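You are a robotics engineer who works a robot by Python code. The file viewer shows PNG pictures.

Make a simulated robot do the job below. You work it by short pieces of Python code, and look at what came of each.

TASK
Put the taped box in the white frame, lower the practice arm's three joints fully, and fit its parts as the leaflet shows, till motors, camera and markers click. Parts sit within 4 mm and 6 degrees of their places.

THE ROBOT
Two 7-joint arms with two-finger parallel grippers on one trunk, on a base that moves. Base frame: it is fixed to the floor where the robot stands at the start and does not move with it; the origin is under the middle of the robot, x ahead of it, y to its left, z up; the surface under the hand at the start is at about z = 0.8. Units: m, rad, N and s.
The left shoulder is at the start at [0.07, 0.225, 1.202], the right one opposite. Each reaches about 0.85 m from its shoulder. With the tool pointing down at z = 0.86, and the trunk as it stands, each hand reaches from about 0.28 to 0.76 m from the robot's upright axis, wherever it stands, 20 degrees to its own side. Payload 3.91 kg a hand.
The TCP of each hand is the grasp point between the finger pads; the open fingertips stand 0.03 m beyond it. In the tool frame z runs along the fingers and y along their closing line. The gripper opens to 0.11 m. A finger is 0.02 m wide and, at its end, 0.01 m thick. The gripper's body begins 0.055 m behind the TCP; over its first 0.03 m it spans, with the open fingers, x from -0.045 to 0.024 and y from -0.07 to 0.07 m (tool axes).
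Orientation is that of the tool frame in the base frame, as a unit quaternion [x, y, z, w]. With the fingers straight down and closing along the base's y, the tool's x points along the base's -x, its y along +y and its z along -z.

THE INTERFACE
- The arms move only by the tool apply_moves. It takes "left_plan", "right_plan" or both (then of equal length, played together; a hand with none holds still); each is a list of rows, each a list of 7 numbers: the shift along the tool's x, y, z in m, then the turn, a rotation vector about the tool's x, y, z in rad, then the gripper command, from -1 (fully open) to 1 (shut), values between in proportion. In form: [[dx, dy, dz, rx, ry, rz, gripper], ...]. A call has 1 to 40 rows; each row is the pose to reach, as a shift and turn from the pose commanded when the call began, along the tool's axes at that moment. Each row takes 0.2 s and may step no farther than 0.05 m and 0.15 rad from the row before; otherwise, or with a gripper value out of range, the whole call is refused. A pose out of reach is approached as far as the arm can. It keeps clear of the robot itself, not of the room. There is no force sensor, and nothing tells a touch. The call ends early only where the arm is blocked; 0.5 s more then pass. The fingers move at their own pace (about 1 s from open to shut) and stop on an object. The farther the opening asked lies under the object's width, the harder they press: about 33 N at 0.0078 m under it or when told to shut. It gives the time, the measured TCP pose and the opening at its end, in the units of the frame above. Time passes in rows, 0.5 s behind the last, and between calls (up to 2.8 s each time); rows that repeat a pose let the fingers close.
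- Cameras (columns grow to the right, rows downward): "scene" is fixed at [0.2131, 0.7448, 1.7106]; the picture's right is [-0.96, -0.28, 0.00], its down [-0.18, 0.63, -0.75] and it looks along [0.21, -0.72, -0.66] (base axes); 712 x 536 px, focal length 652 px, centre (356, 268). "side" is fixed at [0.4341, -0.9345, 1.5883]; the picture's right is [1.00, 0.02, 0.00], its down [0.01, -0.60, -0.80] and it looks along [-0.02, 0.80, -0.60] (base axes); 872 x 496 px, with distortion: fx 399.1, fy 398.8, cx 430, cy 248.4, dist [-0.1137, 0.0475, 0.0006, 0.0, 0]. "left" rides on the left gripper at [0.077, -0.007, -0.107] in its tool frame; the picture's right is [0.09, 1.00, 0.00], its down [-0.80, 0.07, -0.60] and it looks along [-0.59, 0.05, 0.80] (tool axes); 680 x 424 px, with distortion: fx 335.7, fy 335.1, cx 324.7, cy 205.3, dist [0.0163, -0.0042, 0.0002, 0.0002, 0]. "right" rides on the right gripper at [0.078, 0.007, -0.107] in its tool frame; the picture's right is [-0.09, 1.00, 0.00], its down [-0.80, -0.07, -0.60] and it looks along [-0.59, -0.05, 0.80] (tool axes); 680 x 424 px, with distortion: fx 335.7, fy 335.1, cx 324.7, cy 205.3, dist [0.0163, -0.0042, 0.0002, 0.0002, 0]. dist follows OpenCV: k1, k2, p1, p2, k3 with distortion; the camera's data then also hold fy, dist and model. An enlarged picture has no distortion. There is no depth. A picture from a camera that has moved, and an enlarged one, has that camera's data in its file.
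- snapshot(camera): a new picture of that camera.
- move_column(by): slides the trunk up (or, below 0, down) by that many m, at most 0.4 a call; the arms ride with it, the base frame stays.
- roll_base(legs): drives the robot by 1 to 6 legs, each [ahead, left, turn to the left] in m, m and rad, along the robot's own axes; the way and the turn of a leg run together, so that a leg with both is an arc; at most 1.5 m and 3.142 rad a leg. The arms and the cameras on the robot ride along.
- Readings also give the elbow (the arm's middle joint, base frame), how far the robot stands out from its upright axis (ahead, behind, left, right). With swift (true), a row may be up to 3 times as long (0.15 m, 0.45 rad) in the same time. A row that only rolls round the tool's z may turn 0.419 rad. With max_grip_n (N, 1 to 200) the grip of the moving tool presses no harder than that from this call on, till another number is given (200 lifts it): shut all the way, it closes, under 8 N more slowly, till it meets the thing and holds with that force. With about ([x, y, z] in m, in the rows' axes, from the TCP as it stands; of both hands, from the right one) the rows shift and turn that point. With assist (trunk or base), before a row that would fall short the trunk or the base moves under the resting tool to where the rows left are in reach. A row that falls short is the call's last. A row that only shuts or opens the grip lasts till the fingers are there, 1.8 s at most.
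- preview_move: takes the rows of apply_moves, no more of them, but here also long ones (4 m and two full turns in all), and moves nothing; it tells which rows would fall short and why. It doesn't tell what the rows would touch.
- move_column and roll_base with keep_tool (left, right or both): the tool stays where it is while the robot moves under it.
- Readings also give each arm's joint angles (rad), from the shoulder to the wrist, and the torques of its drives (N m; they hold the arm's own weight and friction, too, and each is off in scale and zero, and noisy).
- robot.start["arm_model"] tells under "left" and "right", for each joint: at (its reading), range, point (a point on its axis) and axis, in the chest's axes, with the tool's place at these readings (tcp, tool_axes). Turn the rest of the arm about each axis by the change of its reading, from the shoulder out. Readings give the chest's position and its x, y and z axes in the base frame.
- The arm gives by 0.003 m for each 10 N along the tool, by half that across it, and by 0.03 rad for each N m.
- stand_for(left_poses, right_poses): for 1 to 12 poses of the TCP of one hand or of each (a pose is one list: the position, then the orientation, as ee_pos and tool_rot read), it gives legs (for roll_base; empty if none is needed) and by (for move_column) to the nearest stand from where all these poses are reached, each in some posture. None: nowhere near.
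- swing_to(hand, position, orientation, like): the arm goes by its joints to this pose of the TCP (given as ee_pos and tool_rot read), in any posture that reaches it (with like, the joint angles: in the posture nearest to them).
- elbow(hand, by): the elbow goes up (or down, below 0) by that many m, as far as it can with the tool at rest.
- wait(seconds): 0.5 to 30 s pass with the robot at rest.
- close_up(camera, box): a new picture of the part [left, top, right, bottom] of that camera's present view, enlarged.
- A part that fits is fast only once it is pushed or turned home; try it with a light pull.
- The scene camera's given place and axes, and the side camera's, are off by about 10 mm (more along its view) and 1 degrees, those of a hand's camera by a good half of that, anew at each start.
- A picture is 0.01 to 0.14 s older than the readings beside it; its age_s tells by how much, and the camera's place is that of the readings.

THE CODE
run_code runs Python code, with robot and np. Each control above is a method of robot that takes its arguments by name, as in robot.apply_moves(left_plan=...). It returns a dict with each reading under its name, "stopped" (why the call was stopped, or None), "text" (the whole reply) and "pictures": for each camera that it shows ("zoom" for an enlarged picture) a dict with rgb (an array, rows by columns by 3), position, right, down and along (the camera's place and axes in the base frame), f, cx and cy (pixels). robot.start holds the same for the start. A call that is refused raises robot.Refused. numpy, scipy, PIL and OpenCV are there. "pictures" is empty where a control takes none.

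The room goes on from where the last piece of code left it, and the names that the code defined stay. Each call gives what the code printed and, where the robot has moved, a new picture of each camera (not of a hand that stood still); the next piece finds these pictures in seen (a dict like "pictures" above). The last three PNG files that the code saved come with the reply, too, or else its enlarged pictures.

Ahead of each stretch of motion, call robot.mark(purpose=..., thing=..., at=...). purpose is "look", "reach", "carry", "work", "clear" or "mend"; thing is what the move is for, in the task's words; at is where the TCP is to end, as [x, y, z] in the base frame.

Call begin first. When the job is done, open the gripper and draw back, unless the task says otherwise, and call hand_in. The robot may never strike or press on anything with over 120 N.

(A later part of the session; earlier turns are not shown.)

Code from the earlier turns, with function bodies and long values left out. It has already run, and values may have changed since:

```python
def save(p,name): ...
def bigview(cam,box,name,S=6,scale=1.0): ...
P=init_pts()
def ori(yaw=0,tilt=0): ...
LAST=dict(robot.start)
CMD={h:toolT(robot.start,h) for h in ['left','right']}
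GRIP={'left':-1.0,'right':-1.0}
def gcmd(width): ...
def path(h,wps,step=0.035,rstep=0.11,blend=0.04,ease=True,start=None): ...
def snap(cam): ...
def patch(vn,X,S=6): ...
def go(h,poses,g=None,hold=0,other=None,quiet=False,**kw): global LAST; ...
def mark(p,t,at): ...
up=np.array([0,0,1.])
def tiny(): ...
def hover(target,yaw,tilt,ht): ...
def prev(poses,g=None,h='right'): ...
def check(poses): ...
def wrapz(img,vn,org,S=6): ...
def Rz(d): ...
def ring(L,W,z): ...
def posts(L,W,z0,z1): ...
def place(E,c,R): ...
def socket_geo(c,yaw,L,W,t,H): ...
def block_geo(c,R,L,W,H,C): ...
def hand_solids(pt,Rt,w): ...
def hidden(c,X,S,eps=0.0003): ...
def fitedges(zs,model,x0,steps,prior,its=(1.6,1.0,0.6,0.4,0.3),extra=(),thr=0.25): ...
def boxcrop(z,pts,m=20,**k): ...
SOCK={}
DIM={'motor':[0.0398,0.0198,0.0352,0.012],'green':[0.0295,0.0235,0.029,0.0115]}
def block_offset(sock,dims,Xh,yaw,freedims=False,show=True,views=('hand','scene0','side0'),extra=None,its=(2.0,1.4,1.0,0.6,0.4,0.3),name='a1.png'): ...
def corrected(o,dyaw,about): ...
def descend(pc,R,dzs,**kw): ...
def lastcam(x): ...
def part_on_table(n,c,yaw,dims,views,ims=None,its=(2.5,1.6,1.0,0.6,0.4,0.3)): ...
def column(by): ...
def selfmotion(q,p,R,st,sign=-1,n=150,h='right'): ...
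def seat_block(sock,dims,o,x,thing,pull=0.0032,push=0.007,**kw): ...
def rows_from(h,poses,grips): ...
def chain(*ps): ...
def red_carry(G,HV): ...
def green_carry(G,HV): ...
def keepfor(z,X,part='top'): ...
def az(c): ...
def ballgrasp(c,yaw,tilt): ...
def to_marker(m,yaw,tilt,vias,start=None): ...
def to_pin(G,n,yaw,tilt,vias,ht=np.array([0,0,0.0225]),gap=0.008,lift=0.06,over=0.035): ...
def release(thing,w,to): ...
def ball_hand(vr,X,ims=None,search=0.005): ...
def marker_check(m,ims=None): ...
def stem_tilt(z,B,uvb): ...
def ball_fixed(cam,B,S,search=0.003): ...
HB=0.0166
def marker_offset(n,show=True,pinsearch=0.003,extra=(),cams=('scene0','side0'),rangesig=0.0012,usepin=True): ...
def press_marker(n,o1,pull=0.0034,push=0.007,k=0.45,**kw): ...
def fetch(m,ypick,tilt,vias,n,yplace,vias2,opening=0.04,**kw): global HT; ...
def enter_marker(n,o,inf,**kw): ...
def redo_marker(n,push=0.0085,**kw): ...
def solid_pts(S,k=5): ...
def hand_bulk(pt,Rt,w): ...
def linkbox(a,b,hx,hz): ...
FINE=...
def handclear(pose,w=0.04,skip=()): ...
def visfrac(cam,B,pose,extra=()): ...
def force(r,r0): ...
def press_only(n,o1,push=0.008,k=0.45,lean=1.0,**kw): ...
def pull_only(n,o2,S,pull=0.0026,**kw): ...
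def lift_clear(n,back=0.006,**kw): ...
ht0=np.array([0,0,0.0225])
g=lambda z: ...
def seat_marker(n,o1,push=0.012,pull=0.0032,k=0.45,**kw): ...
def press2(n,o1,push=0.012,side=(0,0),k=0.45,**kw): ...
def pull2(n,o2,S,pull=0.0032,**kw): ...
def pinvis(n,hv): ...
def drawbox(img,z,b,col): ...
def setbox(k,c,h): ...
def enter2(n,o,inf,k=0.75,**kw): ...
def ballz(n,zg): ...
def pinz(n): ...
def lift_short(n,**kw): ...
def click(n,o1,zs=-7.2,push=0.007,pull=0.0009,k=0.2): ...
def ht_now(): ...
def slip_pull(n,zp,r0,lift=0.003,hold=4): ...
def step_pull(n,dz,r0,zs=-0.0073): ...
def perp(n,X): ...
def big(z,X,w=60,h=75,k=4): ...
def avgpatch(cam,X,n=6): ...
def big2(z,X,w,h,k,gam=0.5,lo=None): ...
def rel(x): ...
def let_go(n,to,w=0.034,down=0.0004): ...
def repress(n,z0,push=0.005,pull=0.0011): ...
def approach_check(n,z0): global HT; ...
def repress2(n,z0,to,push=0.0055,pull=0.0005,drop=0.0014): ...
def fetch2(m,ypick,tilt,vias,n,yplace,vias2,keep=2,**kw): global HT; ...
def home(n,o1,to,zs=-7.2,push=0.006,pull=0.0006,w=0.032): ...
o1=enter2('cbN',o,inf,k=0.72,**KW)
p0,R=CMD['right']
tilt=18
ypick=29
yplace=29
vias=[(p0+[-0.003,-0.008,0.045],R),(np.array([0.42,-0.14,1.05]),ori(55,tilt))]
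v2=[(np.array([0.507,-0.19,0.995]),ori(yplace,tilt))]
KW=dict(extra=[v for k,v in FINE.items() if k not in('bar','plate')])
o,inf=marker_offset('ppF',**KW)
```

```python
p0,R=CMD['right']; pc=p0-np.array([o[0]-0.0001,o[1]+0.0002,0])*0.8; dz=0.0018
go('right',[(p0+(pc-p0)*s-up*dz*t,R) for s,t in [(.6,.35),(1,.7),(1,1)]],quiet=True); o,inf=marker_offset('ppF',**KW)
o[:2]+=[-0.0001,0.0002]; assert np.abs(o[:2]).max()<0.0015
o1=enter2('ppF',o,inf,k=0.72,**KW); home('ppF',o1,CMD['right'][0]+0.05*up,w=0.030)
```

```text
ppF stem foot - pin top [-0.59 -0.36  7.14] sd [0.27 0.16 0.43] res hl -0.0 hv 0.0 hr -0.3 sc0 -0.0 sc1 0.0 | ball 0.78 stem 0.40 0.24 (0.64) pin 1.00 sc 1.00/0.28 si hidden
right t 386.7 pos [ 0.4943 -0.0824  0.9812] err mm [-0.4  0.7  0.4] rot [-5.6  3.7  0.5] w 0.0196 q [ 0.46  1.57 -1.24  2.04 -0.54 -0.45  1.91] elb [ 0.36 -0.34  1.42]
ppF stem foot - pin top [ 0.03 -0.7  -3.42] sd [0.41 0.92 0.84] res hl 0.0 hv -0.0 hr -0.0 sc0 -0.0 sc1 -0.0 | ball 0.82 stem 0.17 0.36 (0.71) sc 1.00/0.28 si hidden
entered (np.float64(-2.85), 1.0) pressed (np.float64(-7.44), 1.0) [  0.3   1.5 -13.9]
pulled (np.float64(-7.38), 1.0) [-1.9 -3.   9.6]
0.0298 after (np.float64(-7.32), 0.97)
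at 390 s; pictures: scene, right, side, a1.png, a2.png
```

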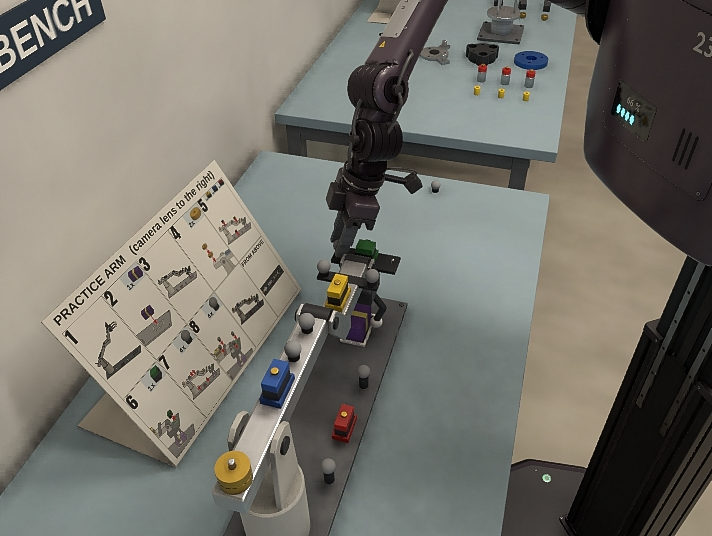

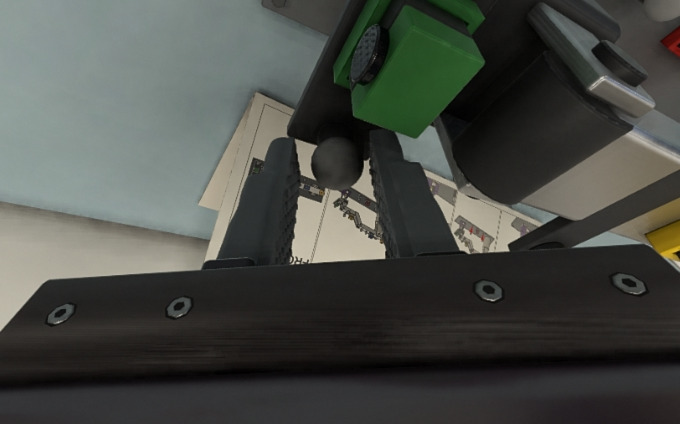

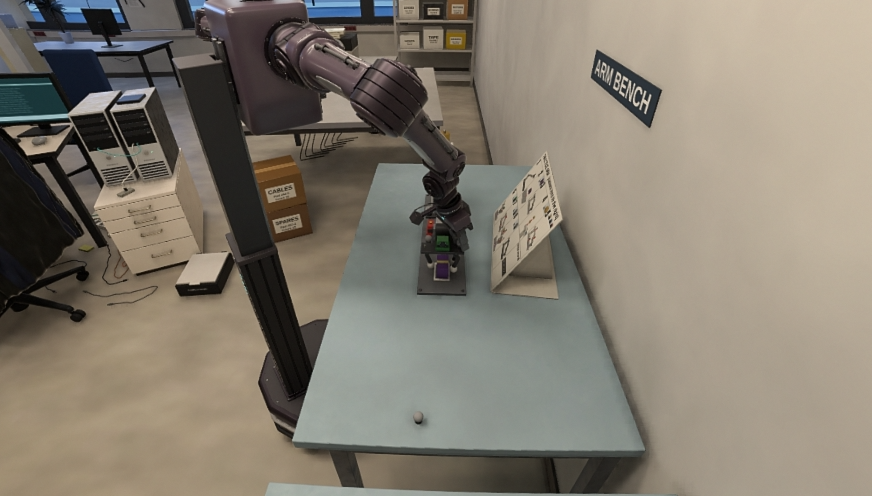

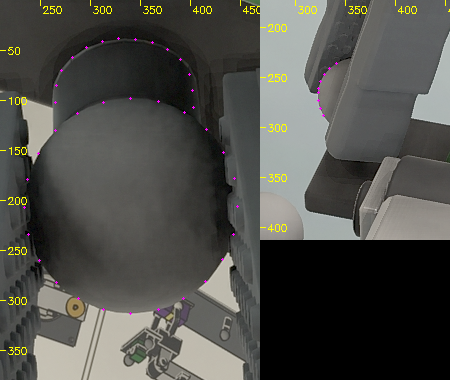

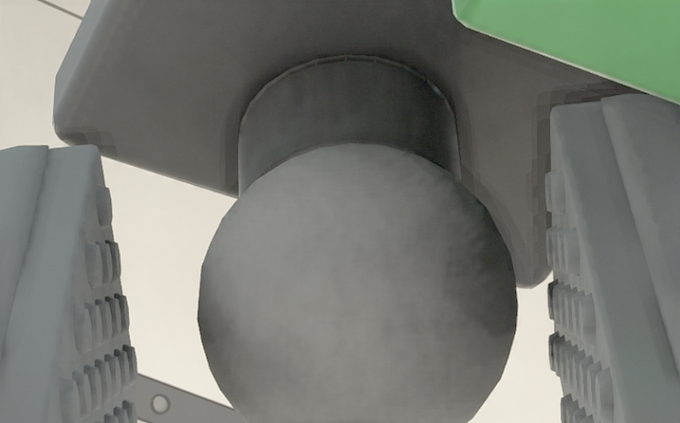

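```python
FINE['mkppF']=(P['ppF']+0.008*up,np.array([0.011,0.011,0.014]),np.eye(3))
sk=SOCK['green']; dims=DIM['green']; ex=[FINE[k] for k in('wrist','mkppF','mkcbN','mkcbF')]
for views in(('hand','scene0','side0'),('hand','scene0'),('hand','side0')):
    o_,x_=block_offset('green',dims,sk[:3]+up*(dims[2]-0.0088),sk[3],views=views,extra=ex,show=len(views)==3); print('   ',*rel(x_))
p0,R=CMD['right']
for m,ypick,yplace in [('mB',26,26)]:
    vias=[(p0+[-0.001,-0.001,0.042],R),(np.array([0.485,-0.16,1.015]),ori(28,tilt))]
    G,pa=to_marker(m,ypick,tilt,vias)
    v2=[(np.array([0.39,-0.19,0.995]),ori(yplace,tilt))]
    HV,pb=to_pin(G,'ppN',yplace,tilt,v2,gap=0.009,lift=0.05,over=0.028)
    t=chain(pa,pb)
    print(m,ypick,yplace,len(pa),len(pb),t[:160].replace('\n',' '),[handclear(p,0.032,skip=('plate',)) for p in pa[:6]],min(handclear(p,0.02) for p in pb)); check(pa+pb)
```

```text
bottom - socket top mm [ 0.06  0.12 -9.18] dyaw 0.37 tilt 0.77 -0.40 dims [0.0293 0.0234 0.0292 0.0115] cam [ 0.6  1.  -0.8] ['219/289', '219/234', '403/481'] above seat 0.60
    green [-0.15 -0.28 -9.19] at y=0: [-0.22  0.   -8.94] h 0.0292 [-0.54  0.77 -0.4 ]
bottom - socket top mm [ 0.12  0.03 -9.39] dyaw 0.38 tilt 0.60 -0.45 dims [0.0293 0.0234 0.0292 0.0115] cam [ 0.5  0.9 -0.5] ['211/288', '204/234'] above seat 0.40
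    green [-0.11 -0.28 -9.39] at y=0: [-0.19  0.   -9.15] h 0.0292 [-0.53  0.6  -0.45]
bottom - socket top mm [-0.54 -0.15 -8.55] dyaw 0.32 tilt 0.92 0.63 dims [0.0293 0.0234 0.0292 0.0115] cam [ 0.6  1.1 -1. ] ['228/288', '424/475'] above seat 1.24
    green [-0.22 -0.62 -8.55] at y=0: [-0.4   0.   -8.01] h 0.0292 [-0.59  0.92  0.63]
mB 26 26 15 15 every row is in reach [(-0.0, 'mkppF'), (0.017, 'mkppF'), (0.029, 'mkppF'), (0.059, 'grn'), (0.088, 'grn'), (0.12, 'grns')] (0.01, 'grn')
min margin 0.15 max err 0.0000 min clear 0.061 fore [ 0.17  1.65 -1.15  2.3  -0.36 -0.67  1.97]
at 390 s; pictures: scene, side, a1.png
```

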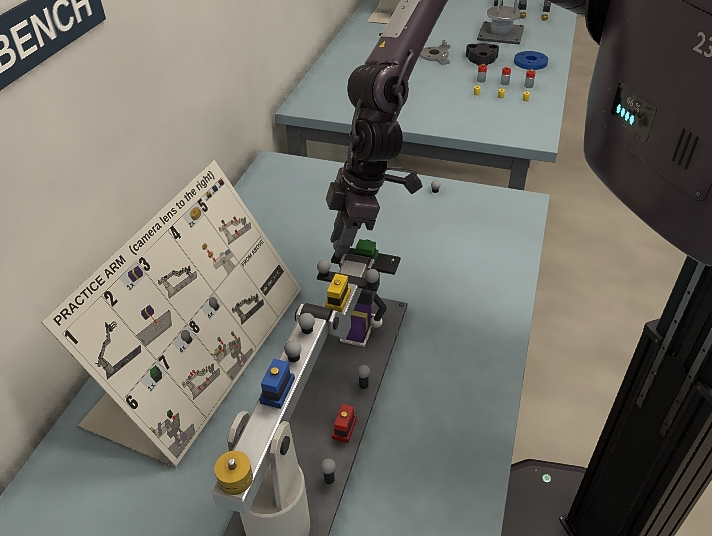

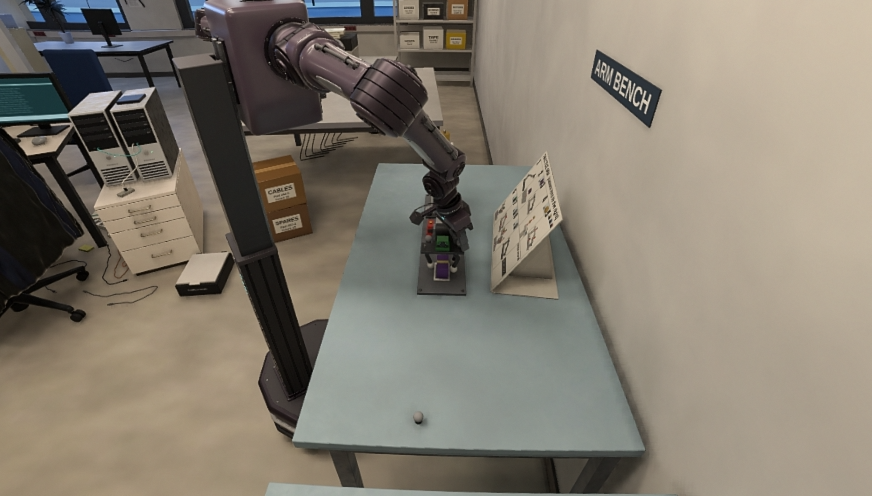

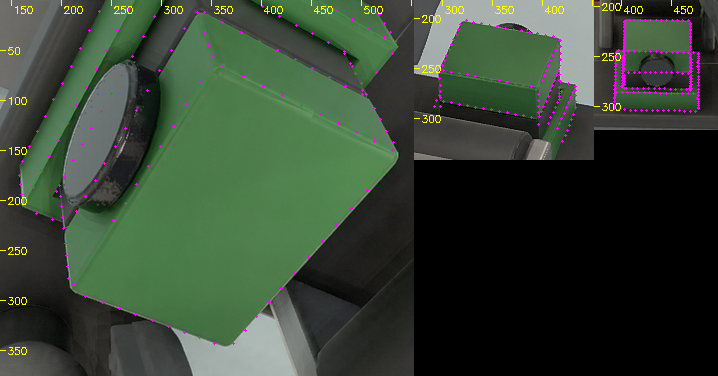

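```python
fetch2('mB',26,tilt,vias,'ppN',26,v2,keep=2,lift=0.05,over=0.028)
KW=dict(extra=[v for k,v in FINE.items() if k not in('bar','plate')])
o,inf=marker_offset('ppN',**KW)
```

```text
right t 393.0 pos [ 0.3928 -0.5014  0.8358] err mm [-1.4  0.  -0.9] rot [-4.3 -0.3 -0.8] w 0.0395 q [-0.14  1.17 -2.05  0.69  0.87  0.15  2.23] elb [ 0.31 -0.34  1.3 ]
mB seen off map by [ 0.7 -0.6  0.3] inl 0.97 in tool [-0.0009  0.0003  0.0227]
right t 397.8 pos [ 0.3979 -0.0795  0.9931] err mm [ 1.2  0.7 -0.1] rot [-4.8  2.  -1.2] w 0.0192 q [ 0.39  1.64 -1.39  2.31 -0.35 -0.68  1.95] elb [ 0.35 -0.35  1.43]
ppN stem foot - pin top [-1.8  -0.3   9.59] sd [0.27 0.15 0.47] res hl 0.0 hv -0.0 hr -0.0 sc0 -0.1 sc1 -0.0 | ball 0.79 stem 0.48 0.21 (0.67) pin 0.91 sc 1.00/0.23 si hidden
at 398 s; pictures: scene, right, side, a1.png
```

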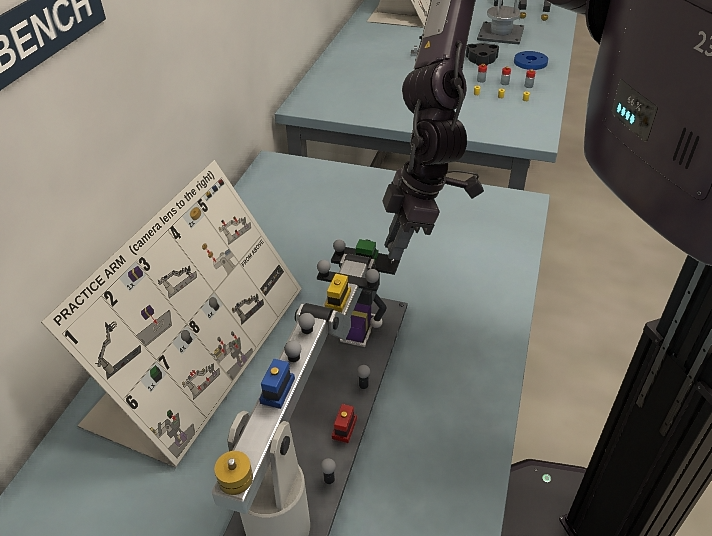

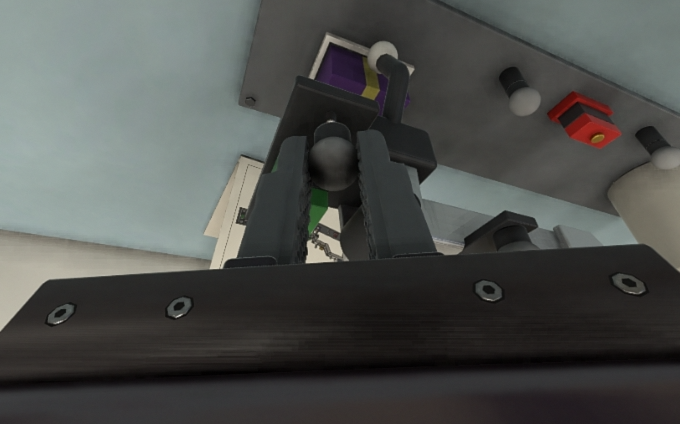

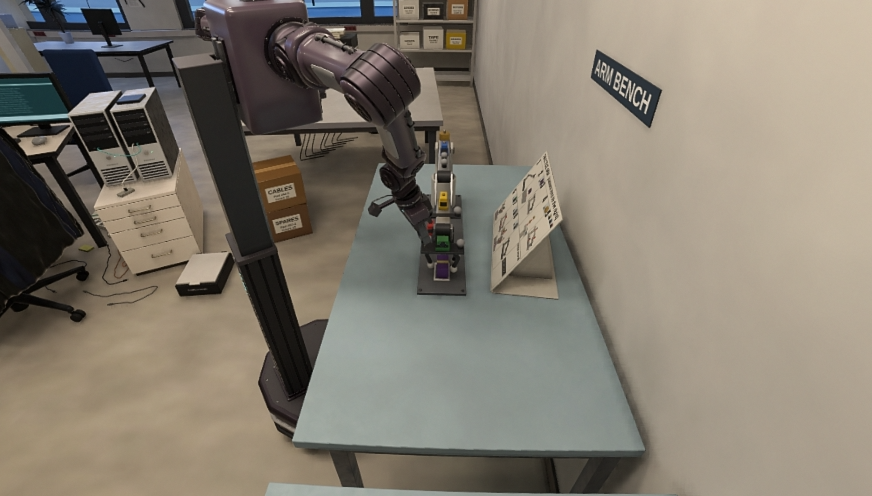

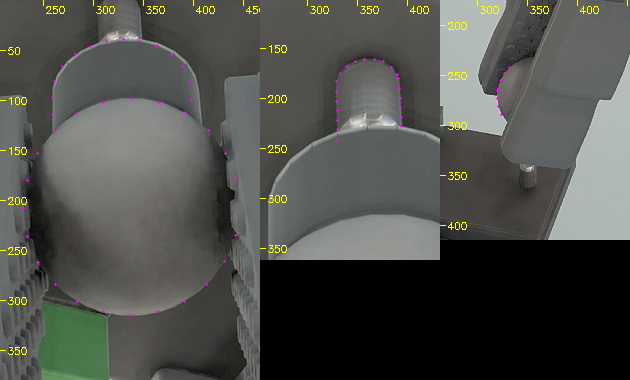

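```python
o1=enter2('ppN',o,inf,k=0.72,**KW); home('ppN',o1,CMD['right'][0]+0.05*up,w=0.030,pull=0.0004)
```

```text
ppN stem foot - pin top [-0.97 -0.72  6.42] sd [0.26 0.15 0.41] res hl 0.0 hv 0.0 hr -0.5 sc0 -0.1 sc1 0.0 | ball 0.79 stem -0.06 0.42 (0.62) pin 1.00 sc 1.00/0.29 si hidden
right t 400.2 pos [ 0.3991 -0.0789  0.9792] err mm [ 0.2  0.5 -0.4] rot [-4.8  1.9 -1.2] w 0.0192 q [ 0.38  1.61 -1.4   2.27 -0.32 -0.68  1.92] elb [ 0.35 -0.35  1.43]
ppN stem foot - pin top [ 0.12 -0.11 -3.54] sd [0.35 0.93 0.85] res hl 0.8 hv -1.1 hr 0.1 sc0 -0.1 sc1 -0.1 | ball 0.78 stem 0.06 0.41 (0.57) sc 1.00/0.28 si hidden
entered (np.float64(-3.25), 0.96) pressed (np.float64(-7.5), 1.0) [  0.6   2.9 -17.4]
pulled (np.float64(-7.4), 1.0) [-1.3  0.9  1.5]
0.0303 after (np.float64(-7.41), 1.0)
at 403 s; pictures: scene, right, side, a1.png, a2.png
```

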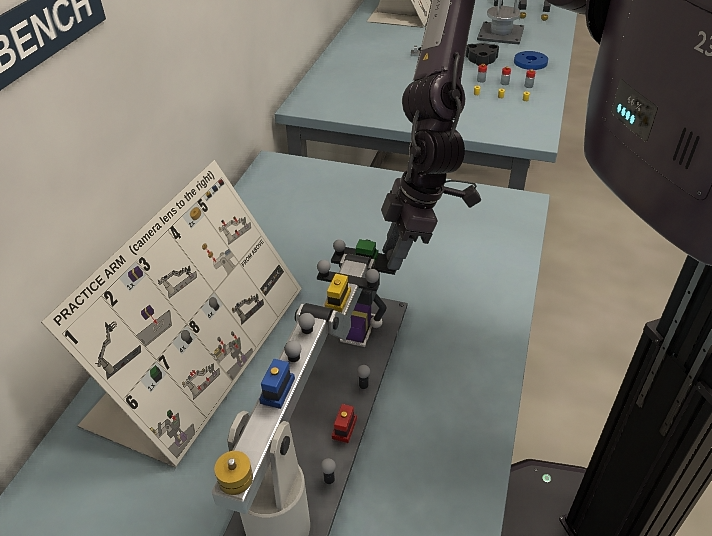

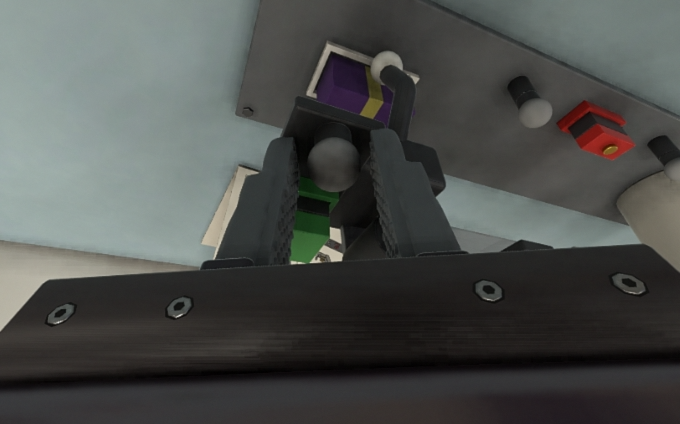

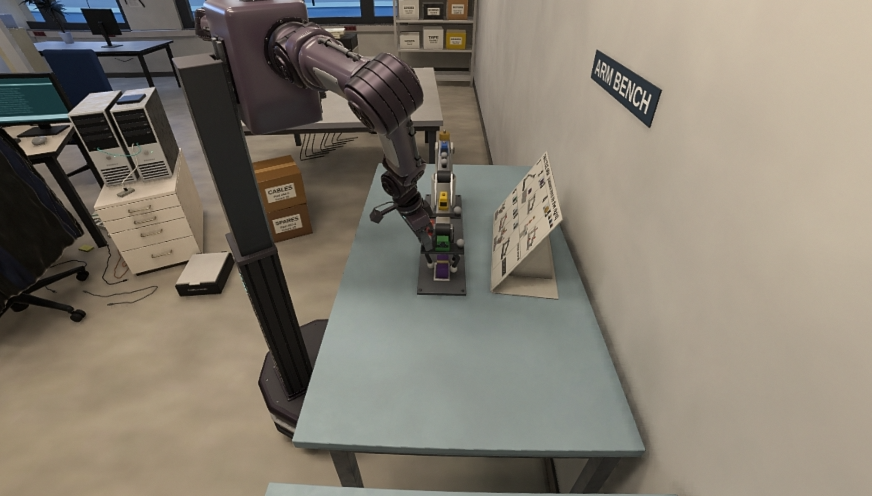

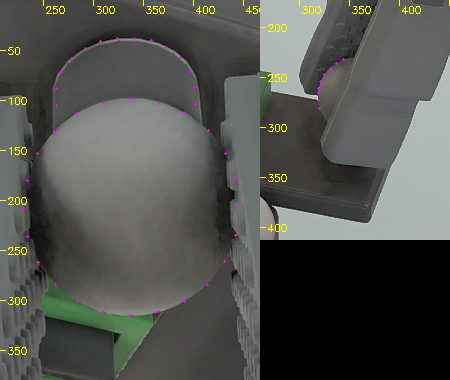

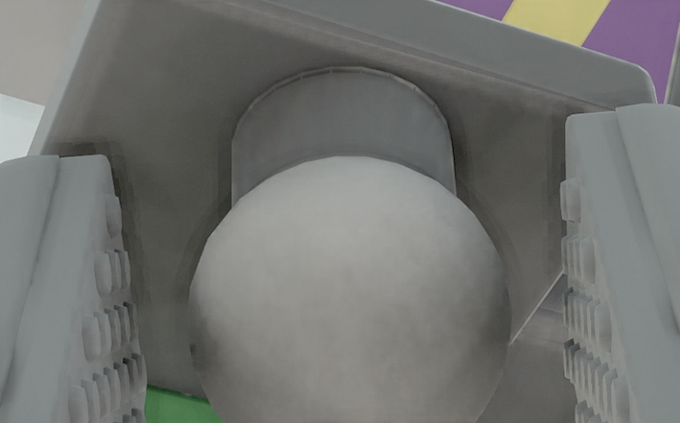

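```python
FINE['mkppN']=(P['ppN']+0.008*up,np.array([0.011,0.011,0.014]),np.eye(3))
p0,R=CMD['right']; END=(np.array([0.30,-0.25,0.98]),ori(20,12))
pa=path('right',[(p0-R[:,2]*0.035+[-0.004,-0.002,0],R),(np.array([0.345,-0.135,1.01]),ori(24,16)),END],step=0.035,rstep=0.12,blend=0.015)
print([handclear(p,0.03 if i<3 else 0.11,skip=('plate','mkppN')) for i,p in enumerate(pa)]); check(pa); prev(pa)
mark('clear','marker',END[0]); go('right',pa,[GRIP['right']]*3+[-1]*(len(pa)-3),hold=1)
KW=dict(extra=[])
for n in('U1','U2','pL','pR','cbF','cbN','ppF','ppN'): print(n,ballz(n,-0.007))
for sock,dm in(('blue','motor'),('yellow','motor'),('red','motor'),('green','green')):
    sk=SOCK[sock]; dims=DIM[dm]; print(sock,end=' ')
    o_,x_=block_offset(sock,dims,sk[:3]+up*(dims[2]-0.0088),sk[3],views=('scene0','side0'),show=False,extra=[v for k,v in FINE.items() if k.startswith('mk') or k in('wrist','bar','elb')]); print('   ',*rel(x_))
bigview('scene',[195,215,425,520],'a1.png',S=4); bigview('side',[395,120,495,305],'a2.png',S=6)
```

```text
[(0.016, 'grn'), (0.041, 'grn'), (0.07, 'grn'), (0.101, 'grn'), (0.114, 'grns'), (0.133, 'grns'), (0.154, 'grns'), (0.164, 'grns')]
min margin 0.10 max err 0.0000 min clear 0.080 fore [ 0.05  1.88 -1.75  2.25  0.34 -0.39  1.66]
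right t 405.6 pos [ 0.3003 -0.2489  0.9802] err mm [0.3 1.1 0.2] rot [ 0.3 -6.2  4.5] w 0.1095 q [ 0.13  1.89 -1.84  2.26  0.36 -0.39  1.62] elb [ 0.33 -0.35  1.5 ]
U1 (np.float64(-6.77), 0.93)
U2 (np.float64(-6.76), 0.97)
pL (np.float64(-7.02), 0.93)
pR (np.float64(-7.11), 0.93)
cbF (np.float64(-7.15), 1.0)
cbN (np.float64(-7.35), 1.0)
ppF (np.float64(-7.41), 0.93)
ppN (np.float64(-7.44), 0.96)
blue bottom - socket top mm [-0.17  0.47 -8.82] dyaw 0.10 tilt 0.57 0.12 dims [0.0398 0.0198 0.0348 0.011 ] cam [0. 0. 0.] ['362/425', '428/437'] above seat 0.71
    blue [-0.1   0.12 -8.82] at y=0: [-0.03  0.   -8.99] h 0.0348 [89.13  0.57  0.12]
yellow bottom - socket top mm [ 0.34 -0.25 -9.  ] dyaw -0.33 tilt -0.07 -0.61 dims [0.0398 0.0198 0.0348 0.011 ] cam [0. 0. 0.] ['341/356', '517/561'] above seat 1.00
    yellow [-0.03 -0.21 -9.  ] at y=0: [-0.11 -0.   -8.78] h 0.0348 [88.79 -0.07 -0.61]
red bottom - socket top mm [-0.07  0.27 -8.48] dyaw 0.27 tilt 0.08 -0.12 dims [0.0398 0.0198 0.0348 0.011 ] cam [0. 0. 0.] ['406/430', '209/218'] above seat 0.74
    red [-0.14  0.22 -8.48] at y=0: [-0.06  0.   -8.81] h 0.0348 [89.34  0.08 -0.12]
green bottom - socket top mm [-0.24  0.17 -9.1 ] dyaw 0.59 tilt -0.26 0.06 dims [0.0293 0.0234 0.0292 0.0114] cam [0. 0. 0.] ['212/234', '399/474'] above seat 0.69
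    green [-0.2  0.3 -9.1] at y=0: [-0.12  0.   -9.36] h 0.0292 [-0.32 -0.26  0.06]
at 406 s; pictures: scene, right, side, a1.png, a2.png
```

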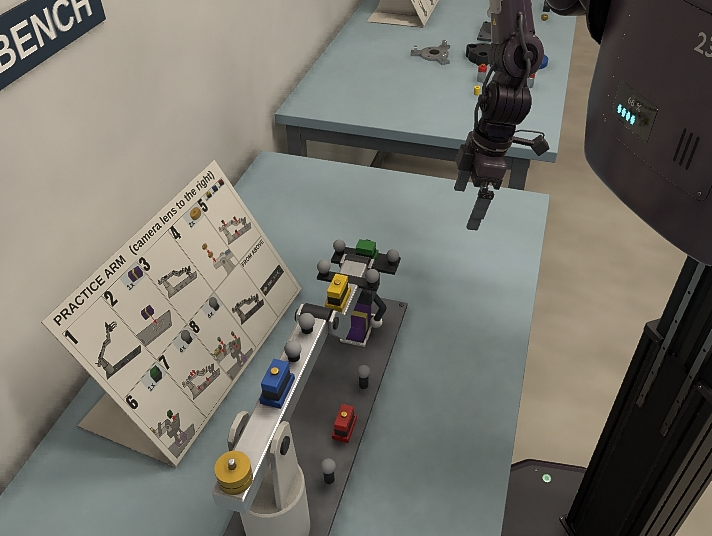

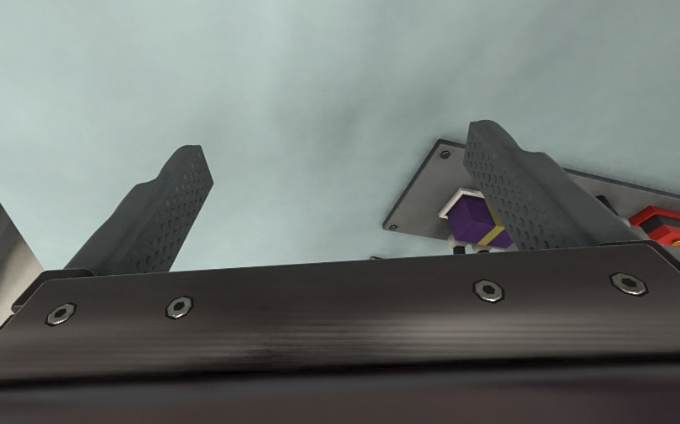

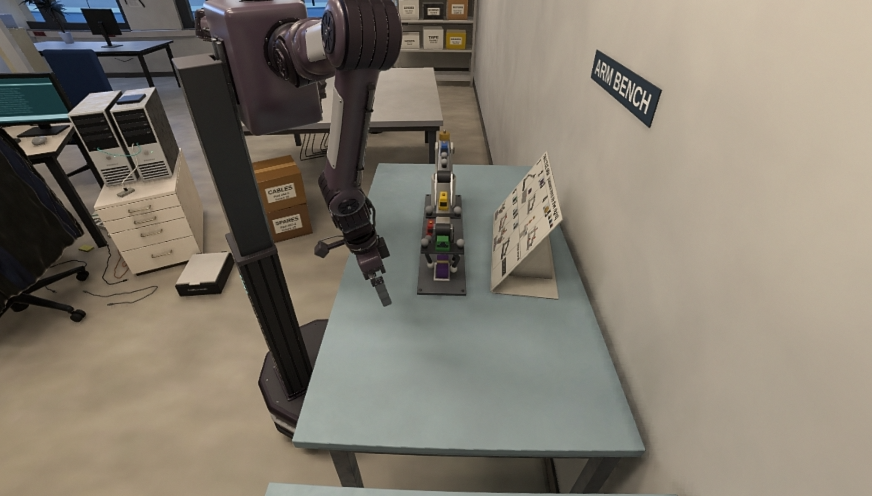

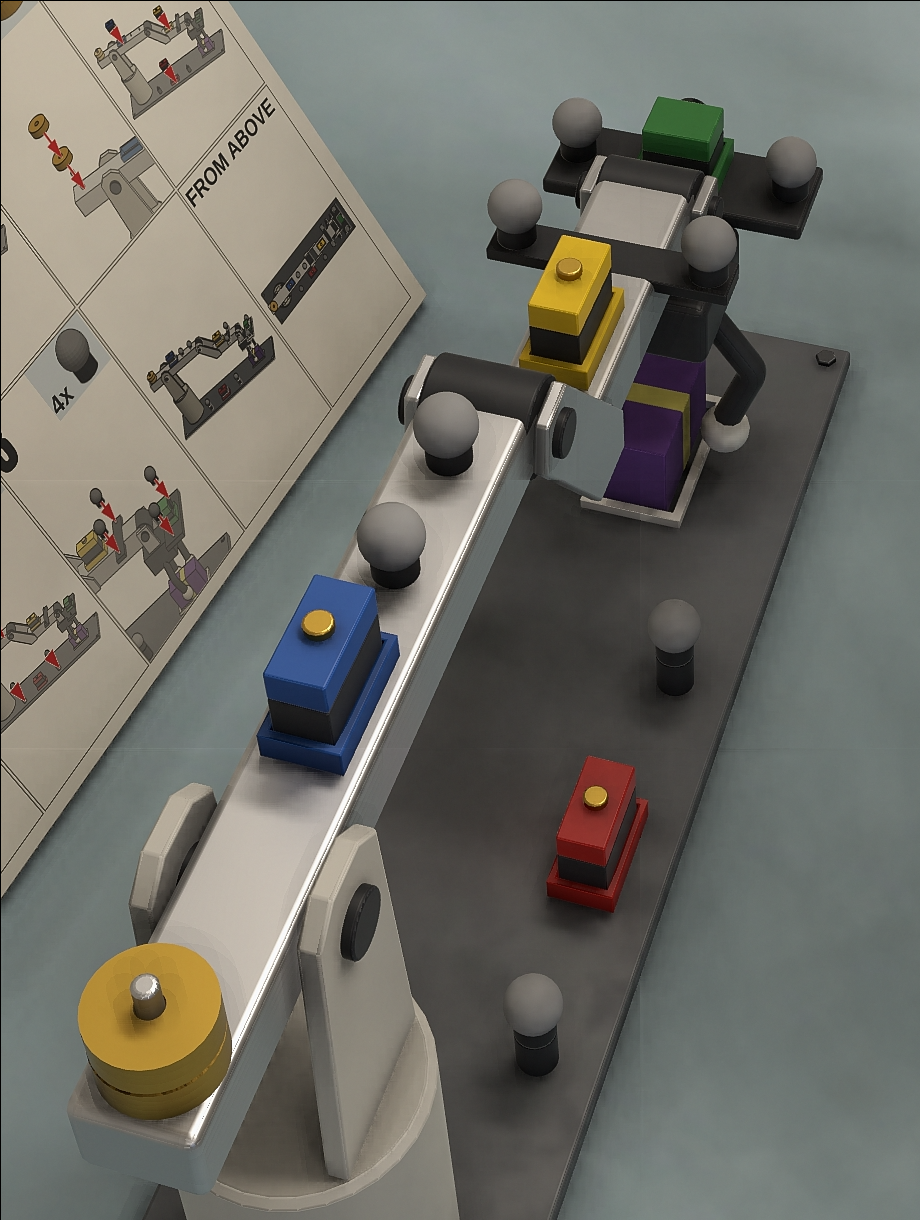

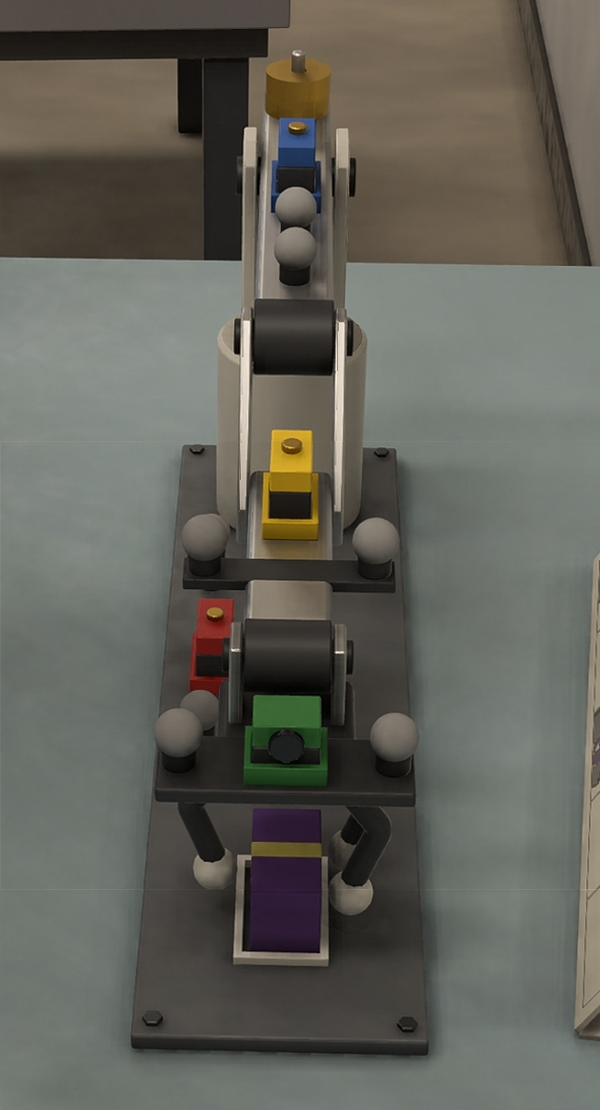

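Request:
hand_in()

```text
Handed in.
```

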